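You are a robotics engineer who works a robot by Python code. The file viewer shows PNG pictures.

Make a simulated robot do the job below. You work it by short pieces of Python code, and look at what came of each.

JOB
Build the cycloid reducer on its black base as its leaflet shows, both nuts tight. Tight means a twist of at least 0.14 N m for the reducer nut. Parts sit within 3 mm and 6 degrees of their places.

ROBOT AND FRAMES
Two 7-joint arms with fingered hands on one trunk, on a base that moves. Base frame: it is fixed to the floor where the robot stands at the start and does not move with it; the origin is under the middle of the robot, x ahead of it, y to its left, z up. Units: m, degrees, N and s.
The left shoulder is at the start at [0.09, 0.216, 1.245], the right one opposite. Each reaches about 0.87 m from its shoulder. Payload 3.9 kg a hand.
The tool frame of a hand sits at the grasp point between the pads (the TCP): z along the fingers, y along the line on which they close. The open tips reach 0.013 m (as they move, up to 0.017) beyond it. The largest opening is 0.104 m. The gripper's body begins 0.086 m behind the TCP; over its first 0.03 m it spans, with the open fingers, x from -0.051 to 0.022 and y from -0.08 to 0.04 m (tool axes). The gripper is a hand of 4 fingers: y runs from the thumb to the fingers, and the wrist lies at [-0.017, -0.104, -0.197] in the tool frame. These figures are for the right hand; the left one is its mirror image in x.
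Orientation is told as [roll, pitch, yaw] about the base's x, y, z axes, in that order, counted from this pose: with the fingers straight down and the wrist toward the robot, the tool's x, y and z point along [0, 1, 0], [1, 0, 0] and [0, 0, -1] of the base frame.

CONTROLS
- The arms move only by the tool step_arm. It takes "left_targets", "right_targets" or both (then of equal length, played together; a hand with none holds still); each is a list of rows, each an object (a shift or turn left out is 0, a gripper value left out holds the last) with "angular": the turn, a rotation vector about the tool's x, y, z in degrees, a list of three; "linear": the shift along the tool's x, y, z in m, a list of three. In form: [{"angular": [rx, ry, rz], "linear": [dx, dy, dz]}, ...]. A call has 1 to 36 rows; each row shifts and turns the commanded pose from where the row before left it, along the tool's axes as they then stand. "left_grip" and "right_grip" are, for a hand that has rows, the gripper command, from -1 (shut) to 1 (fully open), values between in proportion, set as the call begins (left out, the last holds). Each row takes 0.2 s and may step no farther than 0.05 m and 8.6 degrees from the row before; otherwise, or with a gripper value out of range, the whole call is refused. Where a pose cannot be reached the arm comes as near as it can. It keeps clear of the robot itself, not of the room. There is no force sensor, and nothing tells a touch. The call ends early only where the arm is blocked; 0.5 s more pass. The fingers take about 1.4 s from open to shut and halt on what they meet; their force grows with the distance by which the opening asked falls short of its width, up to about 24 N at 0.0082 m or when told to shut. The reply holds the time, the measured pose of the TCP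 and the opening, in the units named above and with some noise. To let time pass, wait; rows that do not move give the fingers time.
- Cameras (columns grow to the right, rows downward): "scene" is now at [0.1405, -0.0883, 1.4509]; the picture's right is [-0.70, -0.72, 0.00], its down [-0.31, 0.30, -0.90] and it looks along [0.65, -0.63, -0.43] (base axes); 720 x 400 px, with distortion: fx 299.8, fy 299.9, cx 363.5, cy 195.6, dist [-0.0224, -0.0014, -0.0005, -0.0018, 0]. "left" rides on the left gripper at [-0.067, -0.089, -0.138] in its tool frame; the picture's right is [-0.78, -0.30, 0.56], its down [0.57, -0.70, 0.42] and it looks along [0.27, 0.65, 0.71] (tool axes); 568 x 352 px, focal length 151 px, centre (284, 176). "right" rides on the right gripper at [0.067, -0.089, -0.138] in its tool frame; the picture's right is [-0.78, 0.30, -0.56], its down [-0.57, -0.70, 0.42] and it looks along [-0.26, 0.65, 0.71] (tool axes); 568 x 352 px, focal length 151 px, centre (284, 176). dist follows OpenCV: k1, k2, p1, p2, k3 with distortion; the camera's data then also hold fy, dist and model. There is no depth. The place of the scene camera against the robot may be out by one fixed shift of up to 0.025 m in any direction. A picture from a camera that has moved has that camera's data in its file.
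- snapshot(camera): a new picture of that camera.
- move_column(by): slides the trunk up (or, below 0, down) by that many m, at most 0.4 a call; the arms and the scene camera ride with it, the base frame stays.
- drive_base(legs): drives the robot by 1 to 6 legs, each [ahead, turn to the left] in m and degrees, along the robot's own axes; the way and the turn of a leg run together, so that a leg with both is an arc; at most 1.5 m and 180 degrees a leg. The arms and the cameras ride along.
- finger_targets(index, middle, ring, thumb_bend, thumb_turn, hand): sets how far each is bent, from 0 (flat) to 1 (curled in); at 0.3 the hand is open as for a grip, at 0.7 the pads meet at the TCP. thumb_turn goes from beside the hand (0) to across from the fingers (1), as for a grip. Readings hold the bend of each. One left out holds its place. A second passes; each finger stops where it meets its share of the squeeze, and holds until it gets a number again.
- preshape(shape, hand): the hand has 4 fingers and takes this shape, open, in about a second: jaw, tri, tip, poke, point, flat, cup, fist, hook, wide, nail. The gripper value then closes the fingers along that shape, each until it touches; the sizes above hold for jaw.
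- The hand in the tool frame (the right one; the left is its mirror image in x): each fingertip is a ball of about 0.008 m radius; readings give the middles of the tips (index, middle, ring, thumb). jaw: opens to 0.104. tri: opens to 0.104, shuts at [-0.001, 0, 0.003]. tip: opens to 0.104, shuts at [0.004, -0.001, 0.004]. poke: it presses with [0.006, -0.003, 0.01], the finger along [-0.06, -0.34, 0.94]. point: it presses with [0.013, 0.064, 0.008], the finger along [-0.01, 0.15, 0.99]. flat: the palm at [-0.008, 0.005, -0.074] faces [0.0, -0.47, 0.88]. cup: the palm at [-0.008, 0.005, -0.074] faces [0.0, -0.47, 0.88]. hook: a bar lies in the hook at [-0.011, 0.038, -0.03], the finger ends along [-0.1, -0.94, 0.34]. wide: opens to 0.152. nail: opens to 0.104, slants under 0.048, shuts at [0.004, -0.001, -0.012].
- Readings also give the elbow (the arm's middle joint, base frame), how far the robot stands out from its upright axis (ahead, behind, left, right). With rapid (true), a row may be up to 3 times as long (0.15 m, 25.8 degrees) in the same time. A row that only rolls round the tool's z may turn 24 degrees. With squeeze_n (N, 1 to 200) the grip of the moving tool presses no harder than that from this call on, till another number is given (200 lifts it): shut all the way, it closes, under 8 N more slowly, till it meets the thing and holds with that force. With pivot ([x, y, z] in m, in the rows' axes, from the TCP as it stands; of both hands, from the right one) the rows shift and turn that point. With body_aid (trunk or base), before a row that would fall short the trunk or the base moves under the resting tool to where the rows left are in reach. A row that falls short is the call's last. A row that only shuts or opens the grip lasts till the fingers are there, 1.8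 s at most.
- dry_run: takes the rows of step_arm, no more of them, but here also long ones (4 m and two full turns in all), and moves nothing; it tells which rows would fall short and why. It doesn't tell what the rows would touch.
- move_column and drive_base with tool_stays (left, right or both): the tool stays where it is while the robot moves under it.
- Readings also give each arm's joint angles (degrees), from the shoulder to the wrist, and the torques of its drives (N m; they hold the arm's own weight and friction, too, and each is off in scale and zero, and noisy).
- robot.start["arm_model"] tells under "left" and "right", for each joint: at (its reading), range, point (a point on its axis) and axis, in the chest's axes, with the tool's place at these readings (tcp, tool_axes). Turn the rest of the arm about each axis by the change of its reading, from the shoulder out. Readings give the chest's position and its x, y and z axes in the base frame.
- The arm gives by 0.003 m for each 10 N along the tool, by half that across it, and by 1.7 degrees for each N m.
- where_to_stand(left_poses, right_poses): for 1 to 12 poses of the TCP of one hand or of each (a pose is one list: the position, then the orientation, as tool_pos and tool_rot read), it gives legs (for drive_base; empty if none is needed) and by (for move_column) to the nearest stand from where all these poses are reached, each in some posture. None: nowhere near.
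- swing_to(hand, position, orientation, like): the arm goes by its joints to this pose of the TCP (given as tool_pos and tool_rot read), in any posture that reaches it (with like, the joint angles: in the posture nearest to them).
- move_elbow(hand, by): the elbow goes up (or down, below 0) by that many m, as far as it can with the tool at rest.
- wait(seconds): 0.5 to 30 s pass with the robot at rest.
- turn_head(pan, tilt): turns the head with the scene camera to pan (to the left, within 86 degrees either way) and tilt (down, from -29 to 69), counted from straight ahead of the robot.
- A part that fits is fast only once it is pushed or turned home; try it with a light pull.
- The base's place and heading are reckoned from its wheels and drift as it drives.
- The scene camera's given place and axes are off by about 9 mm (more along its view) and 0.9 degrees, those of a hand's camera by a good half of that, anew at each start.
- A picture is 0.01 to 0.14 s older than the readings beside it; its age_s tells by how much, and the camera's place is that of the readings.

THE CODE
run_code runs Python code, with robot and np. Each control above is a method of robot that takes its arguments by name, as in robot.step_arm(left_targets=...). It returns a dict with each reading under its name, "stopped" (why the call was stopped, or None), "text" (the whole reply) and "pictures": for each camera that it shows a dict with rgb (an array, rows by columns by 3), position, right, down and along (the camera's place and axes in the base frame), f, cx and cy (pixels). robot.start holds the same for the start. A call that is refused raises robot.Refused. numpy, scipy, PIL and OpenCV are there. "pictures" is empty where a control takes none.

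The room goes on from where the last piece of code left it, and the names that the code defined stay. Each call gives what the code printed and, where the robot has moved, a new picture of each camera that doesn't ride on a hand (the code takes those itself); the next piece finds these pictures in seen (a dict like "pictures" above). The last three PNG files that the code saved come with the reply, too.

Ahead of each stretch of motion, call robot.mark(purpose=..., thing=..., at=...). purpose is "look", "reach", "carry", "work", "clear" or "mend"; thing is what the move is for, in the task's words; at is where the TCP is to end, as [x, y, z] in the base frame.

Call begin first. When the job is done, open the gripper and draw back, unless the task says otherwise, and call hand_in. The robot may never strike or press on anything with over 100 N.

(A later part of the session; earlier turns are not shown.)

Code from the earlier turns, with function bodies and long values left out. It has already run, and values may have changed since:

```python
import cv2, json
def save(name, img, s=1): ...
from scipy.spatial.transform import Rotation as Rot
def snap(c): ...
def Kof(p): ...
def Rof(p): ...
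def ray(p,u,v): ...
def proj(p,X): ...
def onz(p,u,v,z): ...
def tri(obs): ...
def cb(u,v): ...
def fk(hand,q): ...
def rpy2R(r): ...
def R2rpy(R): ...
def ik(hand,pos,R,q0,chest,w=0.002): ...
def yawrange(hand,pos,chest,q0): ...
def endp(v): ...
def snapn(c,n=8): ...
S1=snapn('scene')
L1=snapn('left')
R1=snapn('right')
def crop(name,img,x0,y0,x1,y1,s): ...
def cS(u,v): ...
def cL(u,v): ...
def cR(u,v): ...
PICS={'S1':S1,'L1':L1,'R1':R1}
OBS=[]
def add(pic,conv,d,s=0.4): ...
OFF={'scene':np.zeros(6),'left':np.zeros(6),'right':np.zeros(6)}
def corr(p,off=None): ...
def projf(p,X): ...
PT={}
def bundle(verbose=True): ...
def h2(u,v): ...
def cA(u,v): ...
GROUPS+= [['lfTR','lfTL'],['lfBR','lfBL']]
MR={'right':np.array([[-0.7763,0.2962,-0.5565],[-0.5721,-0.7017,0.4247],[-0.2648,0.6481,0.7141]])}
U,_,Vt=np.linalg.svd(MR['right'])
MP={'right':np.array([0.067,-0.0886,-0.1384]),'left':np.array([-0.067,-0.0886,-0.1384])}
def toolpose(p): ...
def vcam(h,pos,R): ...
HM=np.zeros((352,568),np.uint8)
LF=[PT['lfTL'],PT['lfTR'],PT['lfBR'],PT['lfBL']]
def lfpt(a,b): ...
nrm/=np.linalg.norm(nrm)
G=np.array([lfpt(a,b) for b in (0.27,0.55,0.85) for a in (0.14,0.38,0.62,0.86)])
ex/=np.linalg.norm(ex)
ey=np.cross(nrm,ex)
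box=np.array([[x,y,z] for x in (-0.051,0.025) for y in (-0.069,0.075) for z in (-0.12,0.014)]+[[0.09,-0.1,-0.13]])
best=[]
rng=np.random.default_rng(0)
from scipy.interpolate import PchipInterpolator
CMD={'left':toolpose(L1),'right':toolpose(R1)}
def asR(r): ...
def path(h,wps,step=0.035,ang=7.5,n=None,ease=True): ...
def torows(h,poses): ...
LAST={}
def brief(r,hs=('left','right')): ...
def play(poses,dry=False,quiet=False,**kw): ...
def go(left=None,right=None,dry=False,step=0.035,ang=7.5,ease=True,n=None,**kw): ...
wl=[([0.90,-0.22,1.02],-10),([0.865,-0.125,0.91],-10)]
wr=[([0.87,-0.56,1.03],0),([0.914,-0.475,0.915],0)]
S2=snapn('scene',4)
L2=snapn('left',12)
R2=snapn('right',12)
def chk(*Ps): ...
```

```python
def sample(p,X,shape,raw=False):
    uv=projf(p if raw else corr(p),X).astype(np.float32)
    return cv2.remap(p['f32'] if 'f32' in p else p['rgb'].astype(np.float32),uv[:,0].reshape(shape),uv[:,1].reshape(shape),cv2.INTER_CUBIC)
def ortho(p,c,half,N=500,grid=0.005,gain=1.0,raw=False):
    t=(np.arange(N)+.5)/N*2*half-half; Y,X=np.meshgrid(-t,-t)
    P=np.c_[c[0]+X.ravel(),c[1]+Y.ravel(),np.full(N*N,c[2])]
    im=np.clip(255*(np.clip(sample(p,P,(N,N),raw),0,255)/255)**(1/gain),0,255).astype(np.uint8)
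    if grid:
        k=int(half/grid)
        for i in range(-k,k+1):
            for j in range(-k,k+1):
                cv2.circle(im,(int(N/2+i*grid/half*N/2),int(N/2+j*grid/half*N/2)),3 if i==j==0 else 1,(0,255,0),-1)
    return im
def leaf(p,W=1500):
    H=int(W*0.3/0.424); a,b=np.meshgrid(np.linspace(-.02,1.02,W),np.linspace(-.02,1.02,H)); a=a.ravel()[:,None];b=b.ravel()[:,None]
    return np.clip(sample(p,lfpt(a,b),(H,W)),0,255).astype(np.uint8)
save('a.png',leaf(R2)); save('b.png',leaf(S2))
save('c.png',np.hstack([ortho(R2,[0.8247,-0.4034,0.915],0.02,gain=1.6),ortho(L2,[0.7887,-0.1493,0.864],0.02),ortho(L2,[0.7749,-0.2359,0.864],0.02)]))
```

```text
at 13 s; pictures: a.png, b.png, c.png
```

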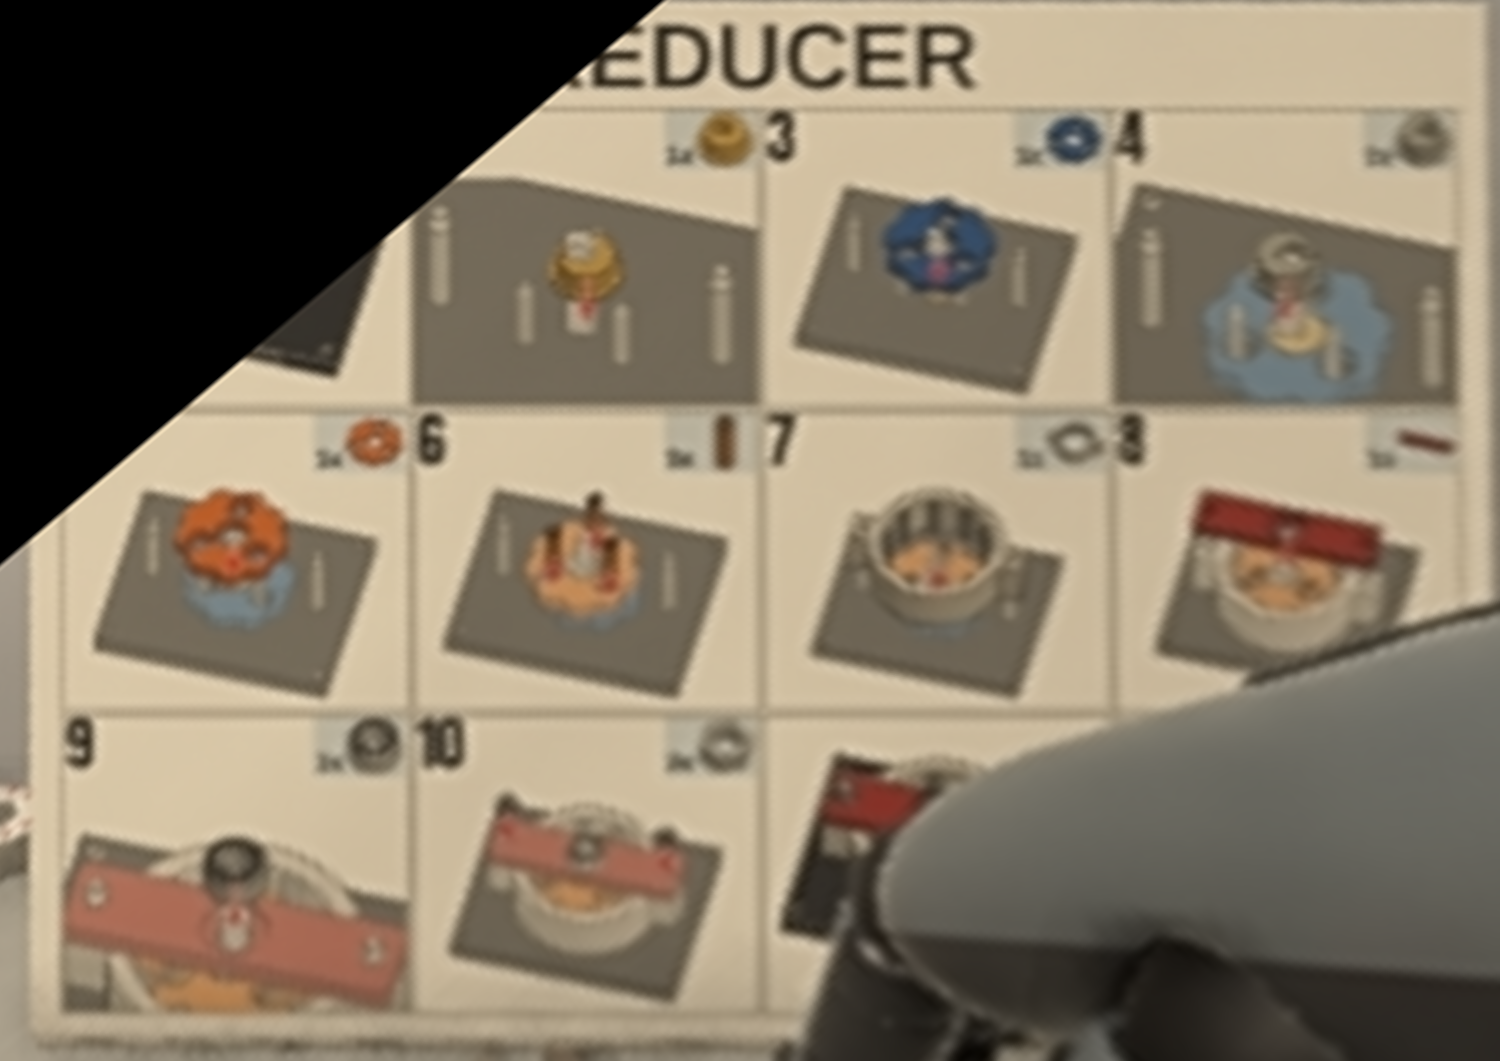

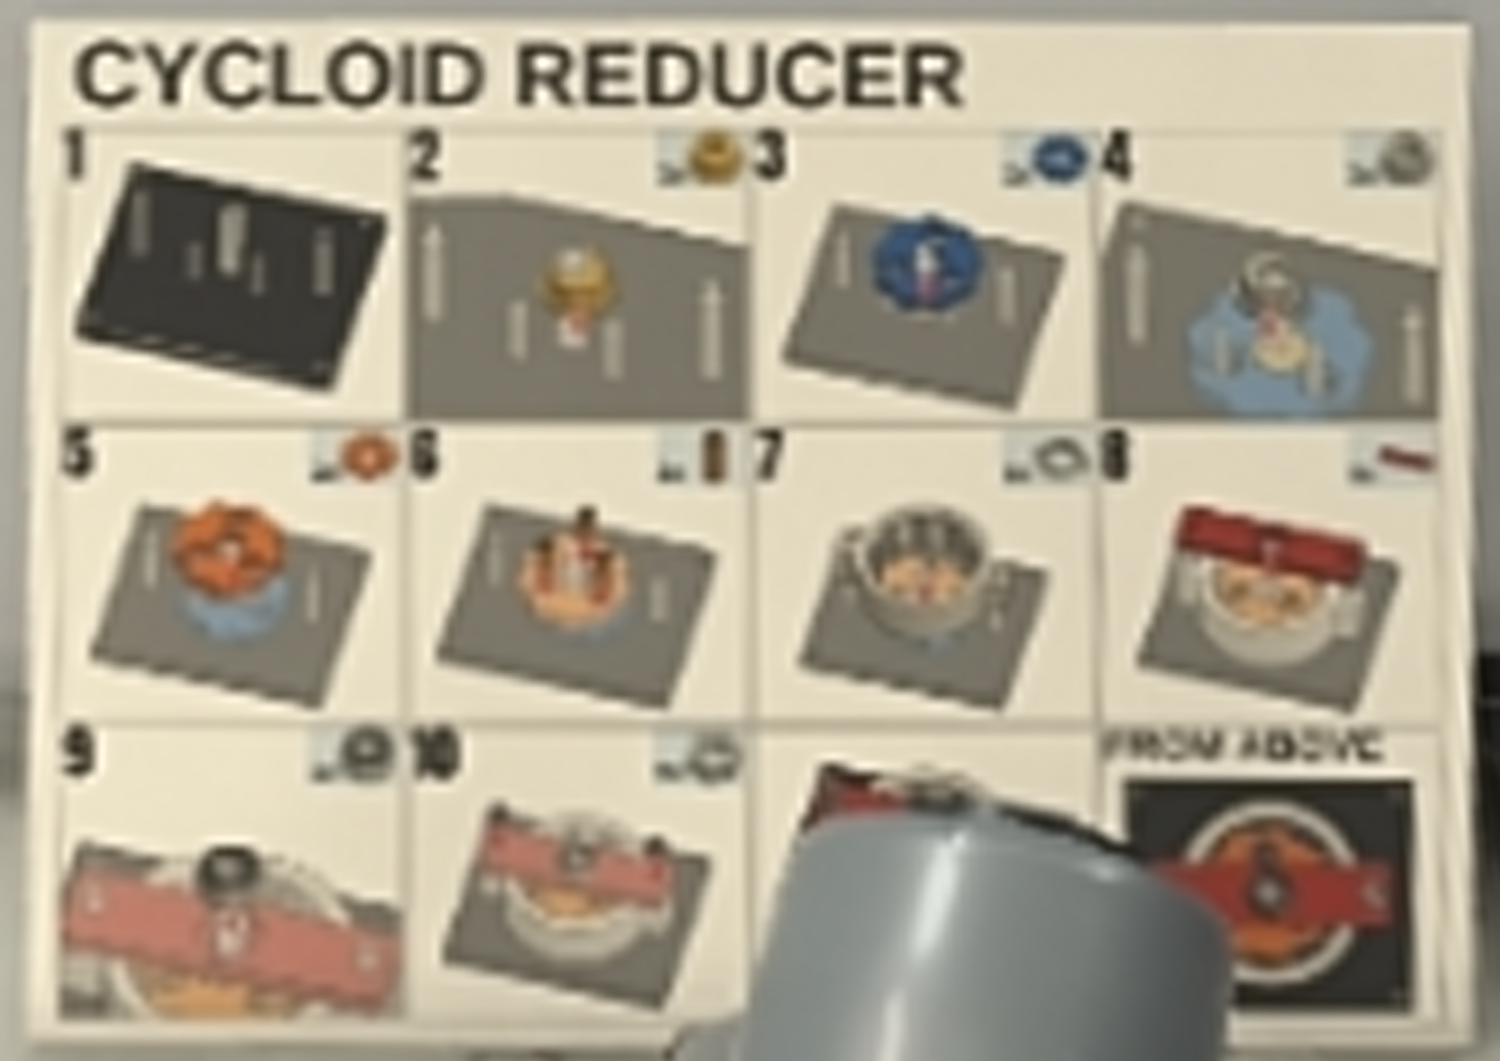

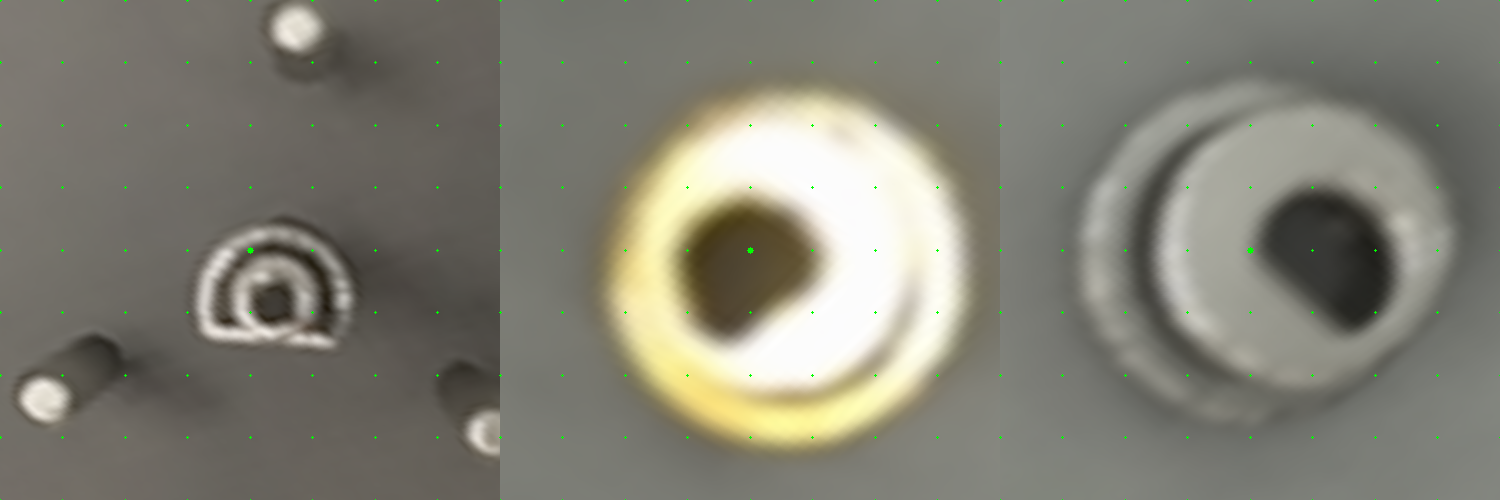

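```python
from scipy.ndimage import map_coordinates, gaussian_filter
from scipy.optimize import minimize
POFF={}
def corr(p,off=None,poff=None):
    if p.get('done'): return p
    o=(off or OFF)[p['cam']]; R=Rof(p); q=dict(p)
    e=(poff if poff is not None else POFF).get(p.get('name'),np.zeros(6))
    q['position']=np.array(p['position'])+R.T@o[:3]+e[:3]
    R2=Rot.from_rotvec(o[3:6]+e[3:6]).as_matrix()@R; q['right'],q['down'],q['along']=R2; q['done']=True
    return q
for k,p in PICS.items(): p['name']=k
def gray(p,ch=None):
    f=p['f32']; return f.mean(2) if ch is None else f@np.array(ch,np.float32)
def circfit(p,c,r,pol,ch=None,search=0.003,fitr=False,arc=None,img=None):
    """pol=+1: brighter inside. returns centre (3D on plane), radius, score"""
    q=corr(p); g=gray(p,ch) if img is None else img; a=np.radians(np.linspace(*(arc or (0,360)),48,endpoint=False)); D=np.c_[np.cos(a),np.sin(a),0*a]
    c=np.array(c,float); d=0.6*np.dot(c-q['position'],q['along'])/q['f']
    def sc(x,order=1):
        cc=c+[x[0],x[1],0]; rr=r+(x[2] if len(x)>2 else 0)
        uv=projf(q,np.r_[cc+D*(rr-d),cc+D*(rr+d)]); v=map_coordinates(g,[uv[:,1],uv[:,0]],order=order,mode='nearest')
        e=pol*(v[:48]-v[48:]); return -np.mean(np.sign(e)*np.sqrt(np.abs(e)+4)-2*np.sign(e))
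    t=np.arange(-search,search+1e-9,max(d*.7,search/8)); x0=min(([i,j] for i in t for j in t),key=sc)
    x0=np.array(x0+([0] if fitr else [])); s=minimize(lambda x:sc(x/1000),x0*1000,method='Nelder-Mead',options={'initial_simplex':np.r_[[x0*1000],x0*1000+np.eye(len(x0))*.4],'xatol':.01,'fatol':1e-4})
    x=s.x/1000; return c+[x[0],x[1],0],r+(x[2] if fitr else 0),-s.fun
def setobs(pic,k,uv,s=0.3):
    OBS[:]=[o for o in OBS if not (o[0]==pic and o[1]==k)]; OBS.append((pic,k,float(uv[0]),float(uv[1]),s))
def h25(u,v): return (u/2.5-0.5,v/2.5-0.5)
add('R2',h25,{'bsBL':(343,439),'bsBR':(637,626),'cbBL':(346,417),'cLBR':(558,264),'mLBR':(543,257),'mLBL':(269,22),'studL':(98,561),'studR':(571,795),'pinL':(257,705),'pinR':(408,773),'pinB':(444,611),'barL':(743,720),'barR':(897,816),'orange':(351,139),'lfTR':(1204,266),'lfBL':(552,196),'wr':(566,469)},0.5)
add('L2',h25,{'bsBL':(1053,221),'cbBL':(1027,232),'mLFL':(901,805),'mLBR':(821,207),'cLBR':(823,200),'blue':(857,391),'orange':(755,288),'lfBL':(750,224),'studL':(1313,72)},0.7)
OBS[:]=[o for o in OBS if not(o[0]=='L2' and o[1]=='studL') and not (o[0]=='R1' and o[1] in('cbFR','cbBR'))]
def bundle(verbose=True,free=None):
    from scipy.sparse import lil_matrix
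    names=sorted({o[1] for o in OBS}); ing={n for g in GROUPS for n in g}
    names=[n for n in names if sum(o[1]==n for o in OBS)>1 or n in ing]; ix={n:i for i,n in enumerate(names)}
    X0=[]
    for n in names:
        ob=[(corr(PICS[o[0]]),o[2],o[3]) for o in OBS if o[1]==n]
        X0.append(PT[n] if n in PT else (tri(ob)[0] if len(ob)>1 else onz(*ob[0],0.87)))
    cams=['scene','left','right']; sig={'scene':[.015]*3+[.012]*3,'left':[.004]*3+[.007]*3,'right':[.004]*3+[.007]*3}
    by={}
    for o in OBS:
        if o[1] in ix: by.setdefault(o[0],[]).append(o)
    pics=list(by); n0=18+6*len(pics); ps=np.array([.0005]*3+[.001]*3)
    pre={pic:([ix[o[1]] for o in os_],np.array([o[2:4] for o in os_]),np.array([o[4] for o in os_])[:,None]) for pic,os_ in by.items()}
    def res(x,det=False):
        off={c:x[6*i:6*i+6] for i,c in enumerate(cams)}; po={c:x[18+6*i:24+6*i] for i,c in enumerate(pics)}; X=x[n0:].reshape(-1,3); out=[];D=[]
        for pic in pics:
            I,UV,SG=pre[pic]; e=projf(corr(PICS[pic],off,po),X[I])-UV
            out.append((e/SG).ravel())
            if det: D+=[(pic,o[1],ee.round(2)) for o,ee in zip(by[pic],e)]
        for c in cams: out.append(off[c]/sig[c])
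        for c in pics: out.append(po[c]/ps)
        for g in GROUPS:
            z=np.array([X[ix[n],2] for n in g if n in ix]); out.append((z-z.mean())/0.0002)
        return D if det else np.concatenate(out)
    x=np.r_[np.concatenate([OFF[c] for c in cams]),np.concatenate([POFF.get(c,np.zeros(6)) for c in pics]),np.ravel(X0)]
    for it in range(5):
        r0=res(x); J=np.stack([(res(x+np.eye(1,len(x),i)[0]*1e-6)-r0)/1e-6 for i in range(len(x))],1) if it in(0,2) else J
        w=1/np.sqrt(np.sqrt(1+(r0/2)**2)); x=x-np.linalg.lstsq(J*w[:,None],r0*w,rcond=None)[0]
    C=np.linalg.inv((J*w[:,None]).T@(J*w[:,None])); sd=np.sqrt(np.diag(C))
    for i,c in enumerate(cams): OFF[c]=x[6*i:6*i+6]
    for i,c in enumerate(pics): POFF[c]=x[18+6*i:24+6*i]
    for n in names: PT[n]=x[n0:].reshape(-1,3)[ix[n]]
    D=res(x,True)
    if verbose:
        for i,c in enumerate(cams): print(c,(OFF[c][:3]*1000).round(1),np.degrees(OFF[c][3:]).round(2),'sd',(sd[6*i:6*i+3]*1000).round(1),np.degrees(sd[6*i+3:6*i+6]).round(2))
        for pic in pics[-8:]: print(pic,'rms',np.sqrt(np.mean([d[2]**2 for d in D if d[0]==pic])).round(2),(POFF[pic][:3]*1000).round(1),np.degrees(POFF[pic][3:]).round(2),[(d[1],d[2].tolist()) for d in D if d[0]==pic and np.abs(d[2]).max()>1])
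bundle()
for n in PT: print(n,PT[n].round(4),end='; ')
```

```text
scene [ 3.2 12.1 13.8] [ 0.67  0.28 -1.13] sd [3.3 3.2 3. ] [0.17 0.17 0.13]
left [-0.3  4.2 -2.9] [-0.11  0.43  0.36] sd [2.7 2.8 2.8] [0.14 0.18 0.16]
right [ 2.2 -0.8  1.2] [0.02 0.04 0.03] sd [2.8 2.8 2.8] [0.15 0.12 0.1 ]
S1 rms 0.24 [ 0. -0. -0.] [ 0.    0.   -0.01] []
L1 rms 0.24 [-0.  -0.2 -0.2] [-0.01  0.    0.  ] []
R1 rms 0.29 [0.1 0.1 0.2] [-0.01  0.02 -0.  ] [('lfBR', [-0.22, 1.24])]
R2 rms 0.23 [-0.  -0.2 -0.2] [ 0.01 -0.02  0.  ] []
L2 rms 0.32 [-0.   0.2  0.2] [0.01 0.01 0.  ] []
barL [ 0.8564 -0.5448  0.8776]; barR [ 0.8482 -0.6584  0.8776]; bear [ 0.7866 -0.6518  0.874 ]; blue [ 0.8798 -0.2132  0.8789]; bsBL [ 0.8829 -0.3361  0.8687]; bsBR [ 0.873  -0.4796  0.8687]; bsFL [ 0.7695 -0.3284  0.8687]; bsFR [ 0.7591 -0.4718  0.8687]; bush1 [ 0.742  -0.534   0.8952]; bush2 [ 0.7389 -0.5787  0.8952]; bush3 [ 0.7361 -0.6235  0.8952]; cLBR [ 1.0563 -0.3253  0.8588]; cRBL [ 1.0423 -0.5163  0.8588]; cRBR [ 1.0287 -0.7147  0.8588]; cRFL [ 0.7158 -0.4926  0.8588]; cRFR [ 0.7013 -0.6905  0.8588]; cbBL [ 0.8912 -0.3297  0.8671]; cbBR [ 0.8801 -0.488   0.8672]; cbFL [ 0.7636 -0.3217  0.8672]; cbFR [ 0.7516 -0.4787  0.8672]; mLBL [ 1.0629 -0.1339  0.8609]; mLBR [ 1.0489 -0.3176  0.8609]; mLFL [ 0.7496 -0.1114  0.8609]; mLFR [ 0.7368 -0.2942  0.8609]; mRBL [ 1.0343 -0.5228  0.8609]; mRBR [ 1.0205 -0.7066  0.8609]; mRFL [ 0.7216 -0.5003  0.8609]; mRFR [ 0.7079 -0.6836  0.8609]; nut1 [ 0.7887 -0.6241  0.8657]; nut2 [ 0.7413 -0.6551  0.8659]; orange [ 1.0101 -0.2286  0.878 ]; peg1 [ 0.7946 -0.5374  0.8688]; peg2 [ 0.791  -0.5872  0.8689]; pinB [ 0.8435 -0.4058  0.9016]; pinL [ 0.8113 -0.3842  0.9017]; pinR [ 0.8085 -0.4231  0.9016]; ringL [ 0.9619 -0.5466  0.8956]; ringR [ 0.9537 -0.6609  0.8956]; shaft [ 0.8215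 -0.4048  0.9238]; studL [ 0.8251 -0.3464  0.9192]; studR [ 0.817  -0.4613  0.9191]; wr [ 0.9193 -0.4107  0.875 ]; lfBL [ 1.1135 -0.2834  0.8599]; lfBR [ 1.0849 -0.6999  0.8599]; lfTL [ 1.2671 -0.2927  1.1176]; lfTR [ 1.2345 -0.7126  1.1176];
at 13 s; pictures: none, as the robot has not moved
```

```python
def dfit(p,c,r,flat,az,pol,ch=None,fixr=False,img=None):
    """D outline: circle radius r with a flat at distance flat, its normal at azimuth az"""
    q=corr(p); g=gray(p,ch) if img is None else img; c=np.array(c,float); d=0.6*np.dot(c-q['position'],q['along'])/q['f']
    def pts(x):
        cc=c+[x[0]/1000,x[1]/1000,0]; A=np.radians(az+x[2]*8); rr=r+(0 if fixr else x[3]/1000); ff=flat+(0 if fixr else x[4]/1000)
        h=np.arccos(np.clip(ff/rr,-1,1)); a=A+np.linspace(h+.15,2*np.pi-h-.15,40); D=np.c_[np.cos(a),np.sin(a),0*a]
        n=np.array([np.cos(A),np.sin(A),0]);t=np.array([-n[1],n[0],0]); s=np.linspace(-.85,.85,16)[:,None]*rr*np.sin(h)
        return np.r_[cc+D*rr,cc+n*ff+s*t],np.r_[D,np.tile(n,(16,1))],(cc,rr,ff,np.degrees(A))
    def sc(x):
        P,N,_=pts(x); uv=projf(q,np.r_[P-N*d,P+N*d]); v=map_coordinates(g,[uv[:,1],uv[:,0]],order=3,prefilter=False,mode='nearest'); e=pol*(v[:56]-v[56:])
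        return -np.mean(np.sign(e)*np.sqrt(np.abs(e)+4)-2*np.sign(e))
    n=3 if fixr else 5; x=np.zeros(n)
    for k in range(2): x=minimize(sc,x,method='Nelder-Mead',options={'initial_simplex':np.r_[[x],x+np.eye(n)*.5],'xatol':.005,'fatol':1e-5,'maxiter':1500}).x
    cc,rr,ff,A=pts(x)[2]; return cc.round(5),round(rr,5),round(ff,5),round(A,1),round(-sc(x),2)
def view(p,X,half=14,s=16,curves=(),gain=1.0):
    q=corr(p); u,v=projf(q,np.array(X,float))[0]; N=int(2*half*s); t=(np.arange(N)+.5)/s-half; U,V=np.meshgrid(u+t,v+t)
    im=cv2.remap(p['f32'],U.astype(np.float32),V.astype(np.float32),cv2.INTER_CUBIC); im=np.ascontiguousarray(np.clip(255*(np.clip(im,0,255)/255)**(1/gain),0,255).astype(np.uint8))
    cols=[(0,255,0),(255,0,255),(0,255,255),(255,60,60)]
    for i,C in enumerate(curves):
        for a,b in (projf(q,C)-[u,v]+half)*s-.5: cv2.circle(im,(int(round(a)),int(round(b))),1,cols[i%4],-1)
    return im
def circ(c,r,n=48,R=None):
    a=np.linspace(0,2*np.pi,n,endpoint=False); D=np.c_[np.cos(a),np.sin(a),0*a]
    return np.array(c)+r*(D if R is None else D@R.T)
def dshape(c,r,f,az):
    C=circ([0,0,0],r,60); C[:,0]=np.minimum(C[:,0],f); return np.array(c)+C@Rot.from_euler('z',az,degrees=True).as_matrix().T
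zt=0.8705
for nm,g0 in (('brass',(905/2.5,644/2.5)),('steel',(1160/2.5,511/2.5))):
    c=onz(corr(L2),g0[0]-.5,g0[1]-.5,zt)
    D=dfit(L2,c,0.006,0.0035,218 if nm=='brass' else 140,-1); print(nm,'hole',D)
    globals()['D'+nm]=D
print('shaft',dfit(R2,[0.8215,-0.4048,0.916],0.006,0.0035,175,1))
for n in('pinL','pinR','pinB'): print(n,circfit(R2,PT[n],0.002,1,fitr=True))
for n in('studL','studR'): print(n,circfit(R2,PT[n],0.003,1,fitr=True))
ims=[]
for D in (Dbrass,Dsteel):
    ims.append(np.hstack([view(P,D[0]-[0,0,.003],half=h,s=240/h,curves=[dshape(*D[:4])]) for P,h in ((L2,30),(S2,12),(L1,20))]))
save('a.png',np.vstack(ims))
save('b.png',np.hstack([view(P,[0.8215,-0.4048,0.9],half=h,s=240/h,gain=1.6) for P,h in ((R1,30),(S2,16),(L1,20))]))
```

```text
brass hole (array([ 0.78387, -0.14963,  0.8705 ]), np.float64(0.00562), np.float64(0.00374), np.float64(216.4), np.float32(7.17))
steel hole (array([ 0.77137, -0.23973,  0.8705 ]), np.float64(0.00584), np.float64(0.00285), np.float64(137.1), np.float32(5.4))
shaft (array([ 0.82046, -0.40479,  0.916  ]), np.float64(0.00605), np.float64(0.00303), np.float64(175.9), np.float32(6.11))
pinL (array([ 0.8112413 , -0.38453009,  0.90167263]), np.float64(0.0017866406783005404), np.float64(8.408635139465332))
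pinR (array([ 0.8085164 , -0.42336504,  0.90158228]), np.float64(0.001951173429655508), np.float64(6.808426380157471))
pinB (array([ 0.84338914, -0.40616105,  0.90162094]), np.float64(0.0017383092900081602), np.float64(8.151485443115234))
studL (array([ 0.82515507, -0.34640529,  0.91918393]), np.float64(0.0032032830573407497), np.float64(8.669538497924805))
studR (array([ 0.81686838, -0.46327863,  0.91909694]), np.float64(0.003065660458097913), np.float64(5.250136852264404))
at 13 s; pictures: a.png, b.png
```

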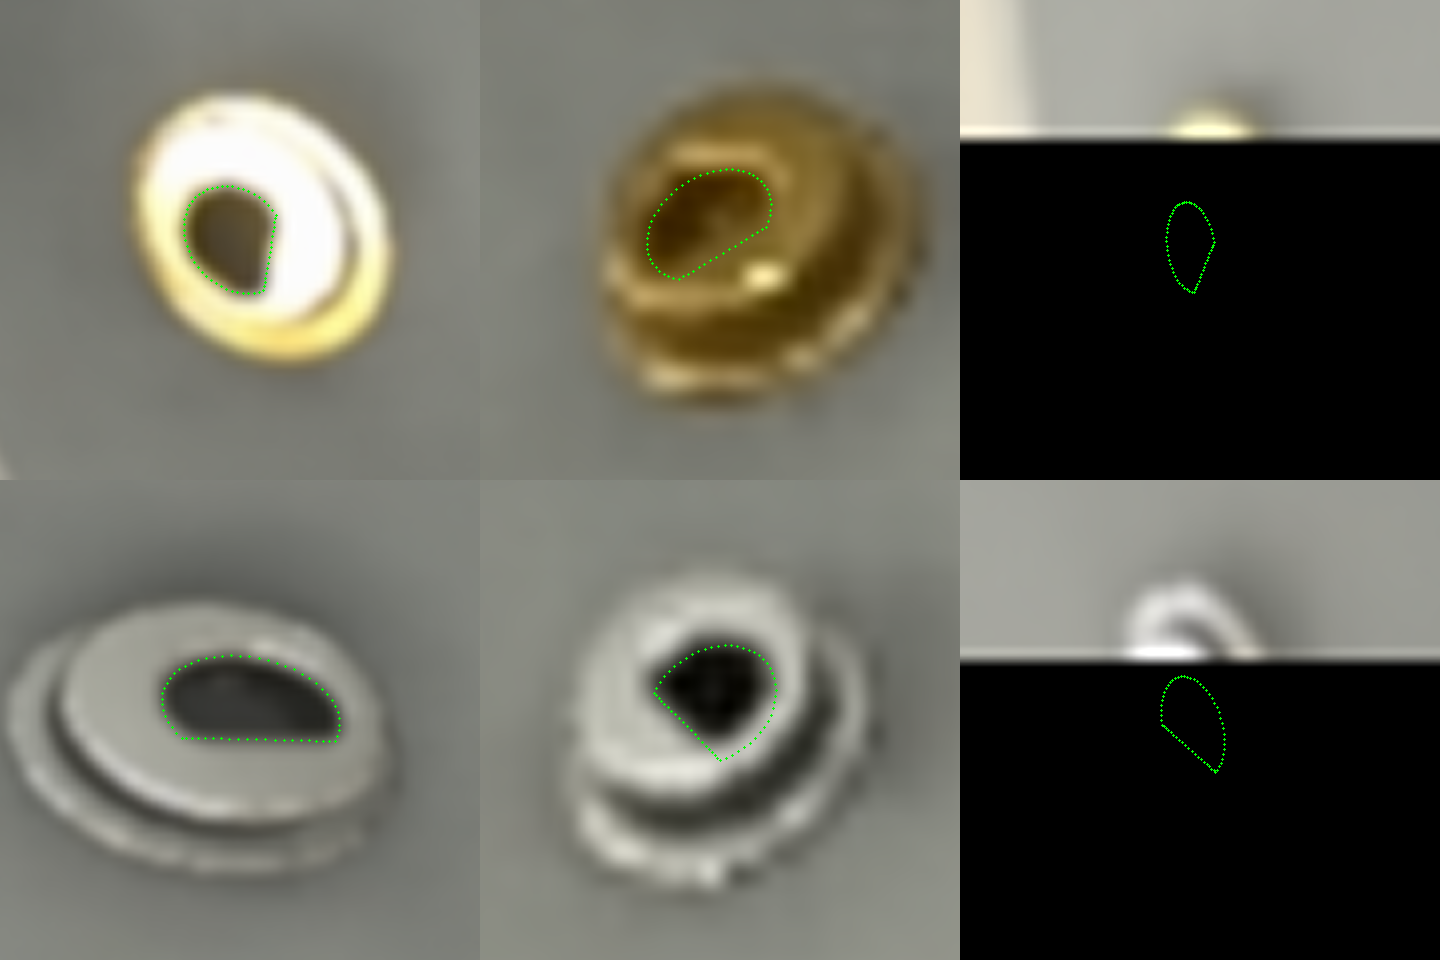

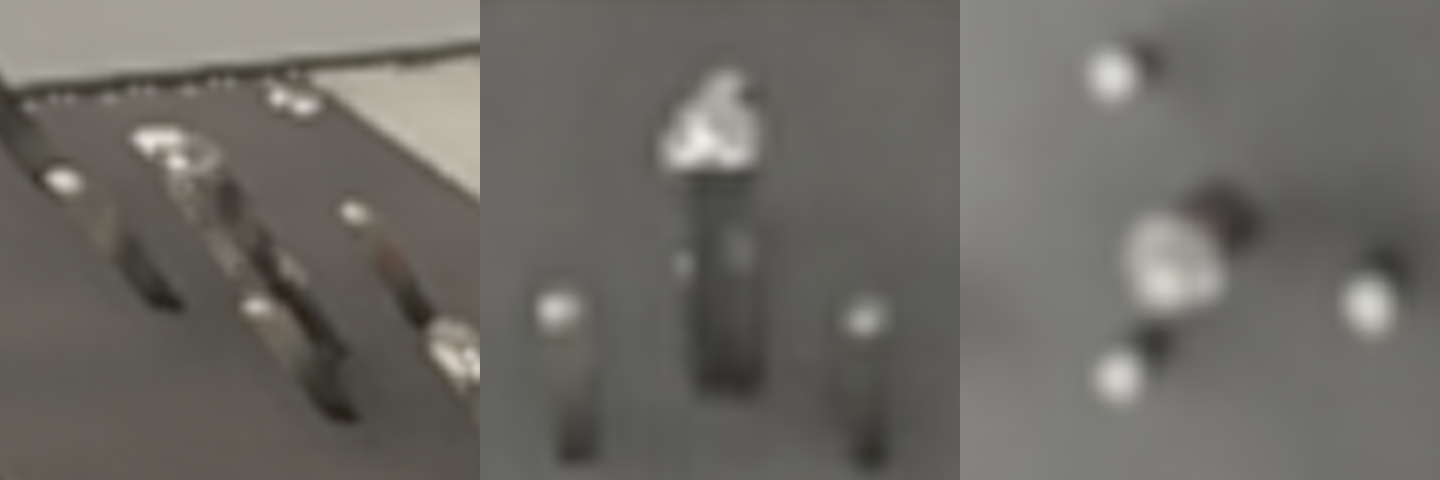

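```python
def viewpt(p,X,half,s,a,b):
    u,v=projf(corr(p),np.array(X,float))[0]; return (u+(a+.5)/s-half, v+(b+.5)/s-half)
def circ3(p,uvs,z):
    P=np.array([onz(corr(p),u,v,z) for u,v in uvs]); A=np.c_[2*P[:,:2],np.ones(len(P))]; x=np.linalg.lstsq(A,(P[:,:2]**2).sum(1),rcond=None)[0]
    return np.r_[x[:2],z].round(4),np.sqrt(x[2]+x[0]**2+x[1]**2).round(4)
Xs=Dsteel[0]-[0,0,.003];Xb=Dbrass[0]-[0,0,.003]
boss=[viewpt(L2,Xs,30,8,a,b-480) for a,b in [(62,700),(110,630),(200,603),(300,625),(365,690),(384,750),(350,800),(270,820),(160,800),(90,755)]]
fl=[viewpt(L2,Xs,30,8,a,b-480) for a,b in [(8,720),(25,665),(30,785),(100,840),(230,872),(320,862)]]
for z in (0.8685,0.8705,0.8725): print('steel boss',circ3(L2,boss,z))
for z in (0.859,0.861,0.863): print('steel flange',circ3(L2,fl,z))
bb=[viewpt(L2,Xb,30,8,a,b) for a,b in [(345,240),(330,190),(290,145),(340,290),(300,322),(250,318),(215,120)]]
bf=[viewpt(L2,Xb,30,8,a,b) for a,b in [(135,200),(150,135),(235,95),(320,125),(375,190),(395,265),(370,335),(290,365),(210,335),(155,270)]]
print('brass boss',circ3(L2,bb,0.8705),'flange',circ3(L2,bf,0.861))
bs=[viewpt(S2,Xs,12,20,a-480,b-480) for a,b in [(580,730),(600,640),(680,578),(770,590),(808,660),(790,730),(690,788),(610,780)]]
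for z in (0.8685,0.8705,0.8725): print('steel boss S',circ3(S2,bs,z))
for P in (L2,S2):
  for z in (0.869,0.872): print(P['name'],circfit(P,[0.771,-0.238,z],0.0115,1,fitr=True))
```

```text
steel boss (array([ 0.7731, -0.239 ,  0.8685]), np.float64(0.0111))
steel boss (array([ 0.773 , -0.2383,  0.8705]), np.float64(0.011))
steel boss (array([ 0.7729, -0.2375,  0.8725]), np.float64(0.0109))
steel flange (array([ 0.773 , -0.2381,  0.859 ]), np.float64(0.0139))
steel flange (array([ 0.7729, -0.2374,  0.861 ]), np.float64(0.0138))
steel flange (array([ 0.7728, -0.2367,  0.863 ]), np.float64(0.0137))
brass boss (array([ 0.7849, -0.1518,  0.8705]), np.float64(0.0107)) flange (array([ 0.7849, -0.1518,  0.861 ]), np.float64(0.0146))
steel boss S (array([ 0.7747, -0.2369,  0.8685]), np.float64(0.0108))
steel boss S (array([ 0.7736, -0.2376,  0.8705]), np.float64(0.0108))
steel boss S (array([ 0.7726, -0.2383,  0.8725]), np.float64(0.0108))
L2 (array([ 0.77302552, -0.23860282,  0.869     ]), np.float64(0.01098813298492003), np.float64(4.2063469886779785))
L2 (array([ 0.77285003, -0.23749205,  0.872     ]), np.float64(0.010803702628828217), np.float64(4.204906940460205))
S2 (array([ 0.77406464, -0.23710226,  0.869     ]), np.float64(0.010483909400784187), np.float64(5.579673767089844))
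S2 (array([ 0.77248169, -0.23812235,  0.872     ]), np.float64(0.010428477949002417), np.float64(5.584518909454346))
at 13 s; pictures: none, as the robot has not moved
```

```python
def dry(h,wps):
    poses=[]
    for w in wps: poses.append((np.array(w[0],float),asR(w[1])))
    print(robot.dry_run(**{h+'_targets':torows(h,poses)})['text'])
dry('left',[([0.785,-0.152,0.90],-20),([0.785,-0.152,0.875],-20),([0.785,-0.2,0.96],-30),([0.82,-0.405,0.95],-60),([0.82,-0.405,0.91],-60),([0.82,-0.405,0.96],-60),([0.88,-0.213,0.93],-30),([0.88,-0.213,0.88],0),([0.82,-0.405,0.95],-10),([0.82,-0.405,0.88],-10),([0.773,-0.238,0.95],-95),([0.773,-0.238,0.875],-95)])
dry('right',[([0.825,-0.575,0.95],0),([0.825,-0.575,0.92],15),([0.825,-0.575,0.92],45)])
```

```text
left hand would fall short: row 4, 5, 6, 7, 11, 12 (row 4: joint 7 at its end (1 is at the shoulder); short by 0.032 m and 5.0 degrees; another posture of the arm reaches the last pose; with body_aid the robot looks for a place from which the rows are in reach)
left fingertips at the last pose, as now bent (base frame): [[0.757, -0.296, 0.872], [0.779, -0.299, 0.871], [0.803, -0.301, 0.875], [0.779, -0.179, 0.874]]
every row is in reach
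right fingertips at the last pose, as now bent (base frame): [[0.859, -0.524, 0.92], [0.876, -0.54, 0.919], [0.893, -0.557, 0.923], [0.783, -0.617, 0.922]]
at 13 s; pictures: scene
```

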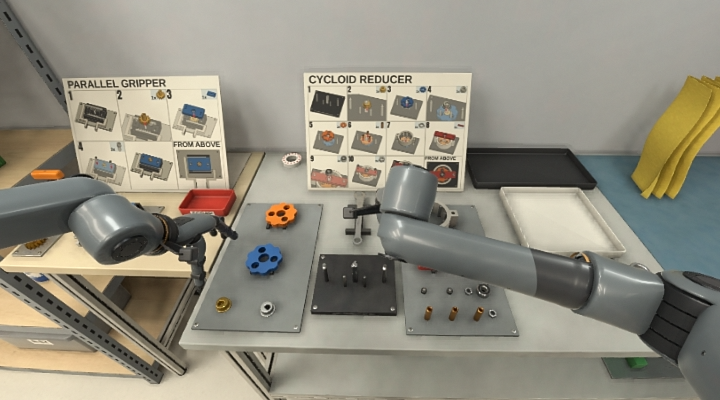

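```python
CH=np.array([0.3327,-0.4084,1.221]); RCH=Rot.from_euler('z',-1.86,degrees=True).as_matrix()
def ikw(h,pos,R,q0,w=0.002): return ik(h,RCH.T@(np.array(pos)-CH),RCH.T@asR(R),np.array(q0,float),[0,0,0],w)
qL=np.array(LAST['left_joint angles'])
for nm,q0 in (('now',qL),('now-low',[47,41,-62,109,-155,78,-108]),('flip',[47,41,-62,109,25,-78,72])):
    print(nm)
    for pos,y in (([0.785,-0.152,0.875],20),([0.785,-0.152,0.875],-20),([0.82,-0.405,0.91],20),([0.82,-0.405,0.91],-20),([0.82,-0.405,0.91],-60),([0.773,-0.238,0.875],-50),([1.01,-0.229,0.88],0)):
        q,e,a=ikw('left',pos,y,q0); T,pts=fk('left',q); print('  ',pos,y,q.round(0),round(e,1),round(a,1),'elbow z',round(pts[3][0][2]+CH[2],2))
for nm,c in (('blue',PT['blue']),('orange',PT['orange'])): print(nm,c)
save('a.png',np.vstack([np.hstack([ortho(P,PT['blue'],0.05,grid=.01) for P in (L2,S2,L1)]),np.hstack([ortho(P,PT['orange'],0.05,grid=.01) for P in (L2,S2,R2)])]))
```

```text
now
   [0.785, -0.152, 0.875] 20 [  56.   90.  -78.  129. -142.   63.  -86.] 0.0 0.0 elbow z 1.25
   [0.785, -0.152, 0.875] -20 [  57.   99.  -86.  122. -122.   24. -140.] 0.0 0.0 elbow z 1.28
   [0.82, -0.405, 0.91] 20 [  76.   41.  -80.  108. -135.   90.  -73.] 0.0 0.0 elbow z 1.2
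   [0.82, -0.405, 0.91] -20 [  71.   55.  -78.  114. -134.   61. -112.] 0.0 0.0 elbow z 1.21
   [0.82, -0.405, 0.91] -60 [  95.   57. -112.  105.  -90.   19. -170.] 1.9 1.4 elbow z 1.3
   [0.773, -0.238, 0.875] -50 [ 115.   70. -145.  121. -149.    4. -108.] 0.6 0.3 elbow z 1.37
   [1.01, -0.229, 0.88] 0 [  70.   59.  -82.   77. -118.   44. -130.] 0.0 0.0 elbow z 1.21
now-low
   [0.785, -0.152, 0.875] 20 [  17.   83.  -36.  128. -144.   69.  -99.] 0.0 0.0 elbow z 1.18
   [0.785, -0.152, 0.875] -20 [  42.   99.  -69.  121. -120.   26. -144.] 0.0 0.0 elbow z 1.27
   [0.82, -0.405, 0.91] 20 [  52.   36.  -57.  111. -153.  103.  -90.] 0.0 0.0 elbow z 1.1
   [0.82, -0.405, 0.91] -20 [  51.   50.  -58.  115. -140.   71. -125.] 0.0 0.0 elbow z 1.13
   [0.82, -0.405, 0.91] -60 [  95.   58. -112.  105.  -91.   19. -170.] 1.9 1.4 elbow z 1.3
   [0.773, -0.238, 0.875] -50 [ 116.   70. -145.  121. -152.    4. -105.] 0.7 0.2 elbow z 1.37
   [1.01, -0.229, 0.88] 0 [  48.   52.  -48.   78. -133.   57. -142.] 0.0 0.0 elbow z 1.12
flip
   [0.785, -0.152, 0.875] 20 [ 15.  84. -55. 138.  15. -70.  99.] 0.0 0.0 elbow z 1.17
   [0.785, -0.152, 0.875] -20 [ 25.  99. -68. 134.  19. -29.  70.] 0.0 0.0 elbow z 1.25
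   [0.82, -0.405, 0.91] 20 [  41.   31.  -67.  118.   13. -107.   98.] 0.0 0.0 elbow z 1.04
   [0.82, -0.405, 0.91] -20 [ 41.  47. -67. 126.  22. -76.  67.] 0.0 0.0 elbow z 1.08
   [0.82, -0.405, 0.91] -60 [ 46.  55. -63. 124.  52. -52.  20.] 0.0 0.0 elbow z 1.12
   [0.773, -0.238, 0.875] -50 [ 38.  90. -73. 136.  46. -27.  27.] 0.0 0.0 elbow z 1.22
   [1.01, -0.229, 0.88] 0 [ 44.  51. -57.  93.  34. -59.  59.] 0.0 0.0 elbow z 1.11
blue [ 0.87980671 -0.21316838  0.87892128]
orange [ 1.01008745 -0.22859764  0.87799902]
at 13 s; pictures: a.png
```

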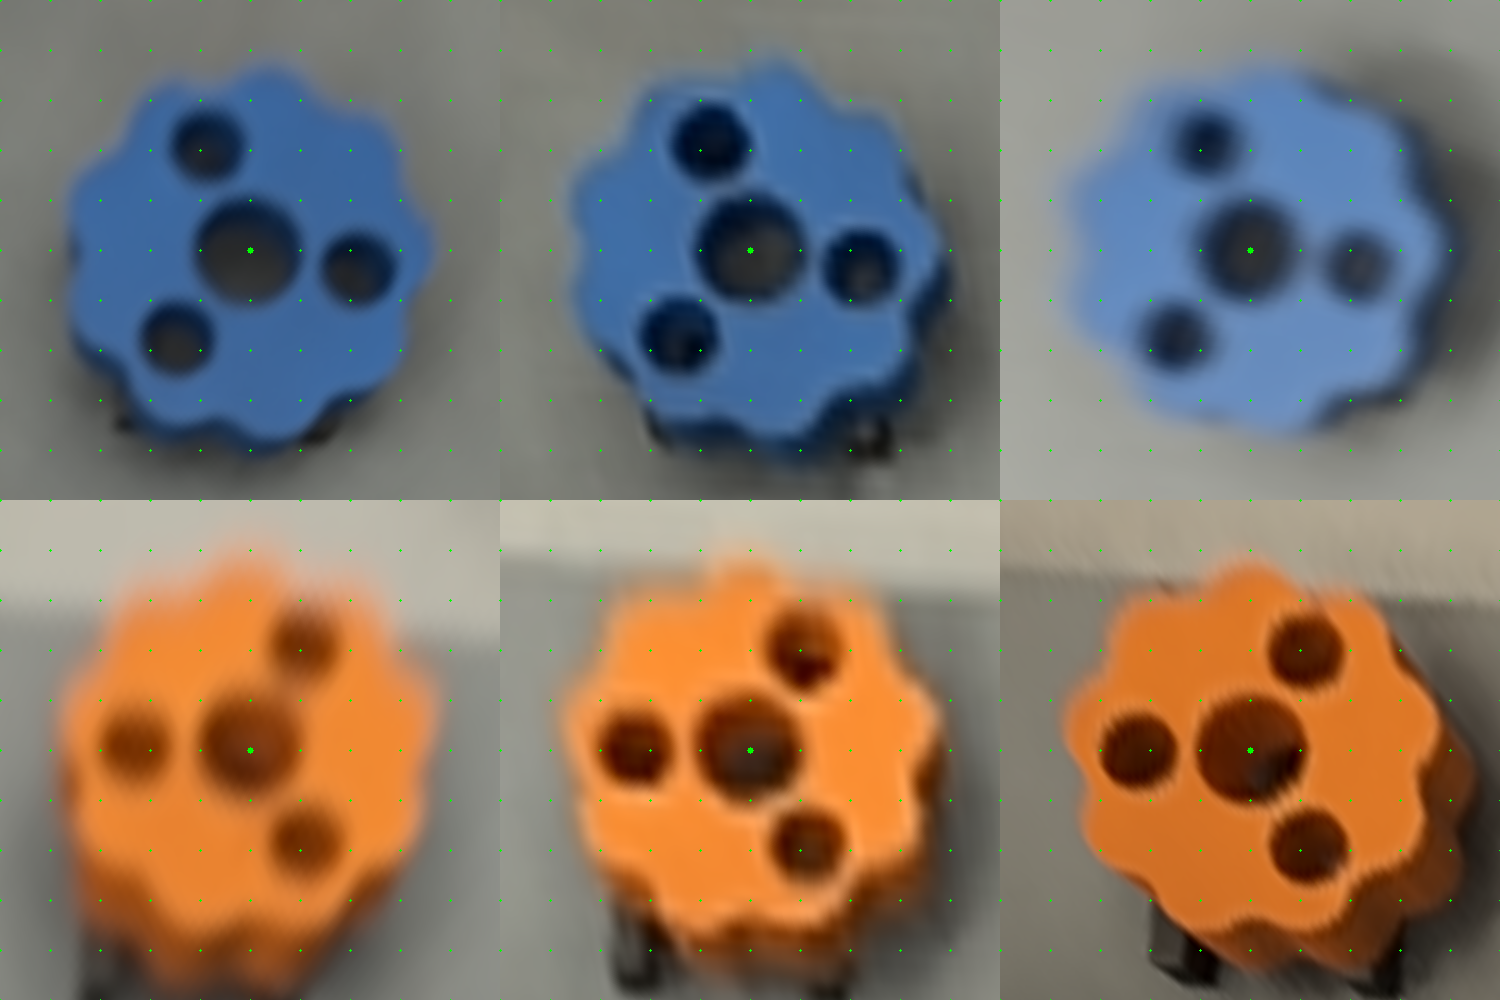

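```python
def gv(w): return float(np.clip(w/0.052-1,-1,1))
robot.mark(purpose='reach',thing='brass cam',at=[0.785,-0.152,0.873])
r=robot.preshape(shape='tri',hand='left'); print(r['left_fingertips'],r['left_bend'])
r=go(left=[([0.7849,-0.1518,0.905],20)],right=[([0.935,-0.485,0.935],25),([0.96,-0.495,0.932],57)],left_grip=gv(0.042))
print(r['left_fingertips'],r['left_bend'])
def shots(i,cams='SLR',n=8):
    out=[]
    for c in cams:
        p=snapn({'S':'scene','L':'left','R':'right'}[c],3 if c=='S' else n); p['name']=c+str(i); PICS[p['name']]=p; globals()[p['name']]=p; out.append(p)
        if c!='S':
            h=p['cam']; p['tips']=LAST.get(h+'_fingertips'); p['read']=(LAST.get(h+'_tool_pos'),LAST.get(h+'_tool_rot')); p['cmd']=CMD[h]; chk(p)
    return out
shots(3)
save('l.png',L3['rgb'],2.5);save('r.png',R3['rgb'],2.5)
```

```text
[[-0.0121, 0.0591, 0.0029], [0.0109, 0.0592, 0.004], [0.0309, -0.0074, -0.0511], [0.0001, -0.0607, 0.0006]] [0.3, 0.3, 0.93, 0.3, 0.98]
t 16.5 stopped: None
left pos [0.7858, -0.1525, 0.9046] rot [-0.3, 0.0, 19.9] err mm [ 0.9 -0.7 -0.4] w 0.0416 q [62.9, 93.8, -81.5, 131.3, -137.0, 62.0, -87.4]
right pos [0.9616, -0.4952, 0.9348] rot [0.1, 0.0, 56.8] err mm [ 1.6 -0.2  2.8] w 0.1037 q [56.5, 48.4, -57.8, 94.3, 77.1, -53.2, -7.3]
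[[-0.0088, 0.029, 0.0032], [0.0106, 0.0283, 0.0026], [0.03, -0.007, -0.0541], [-0.0008, -0.0291, 0.0029]] [0.54, 0.54, 0.95, 0.55, 1.0]
left cam-derived [ 0.7856 -0.1529  0.9044] [-0.25 -0.02 19.81] minus cmd mm [ 0.69 -1.09 -0.57] [-0.23 -0.1  -0.19]
right cam-derived [ 0.96   -0.496   0.9339] [-4.000e-02 -1.700e-01  5.681e+01] minus cmd mm [-0.02 -0.95  1.91] [ 0.12 -0.13 -0.19]
at 17 s; pictures: scene, l.png, r.png
```

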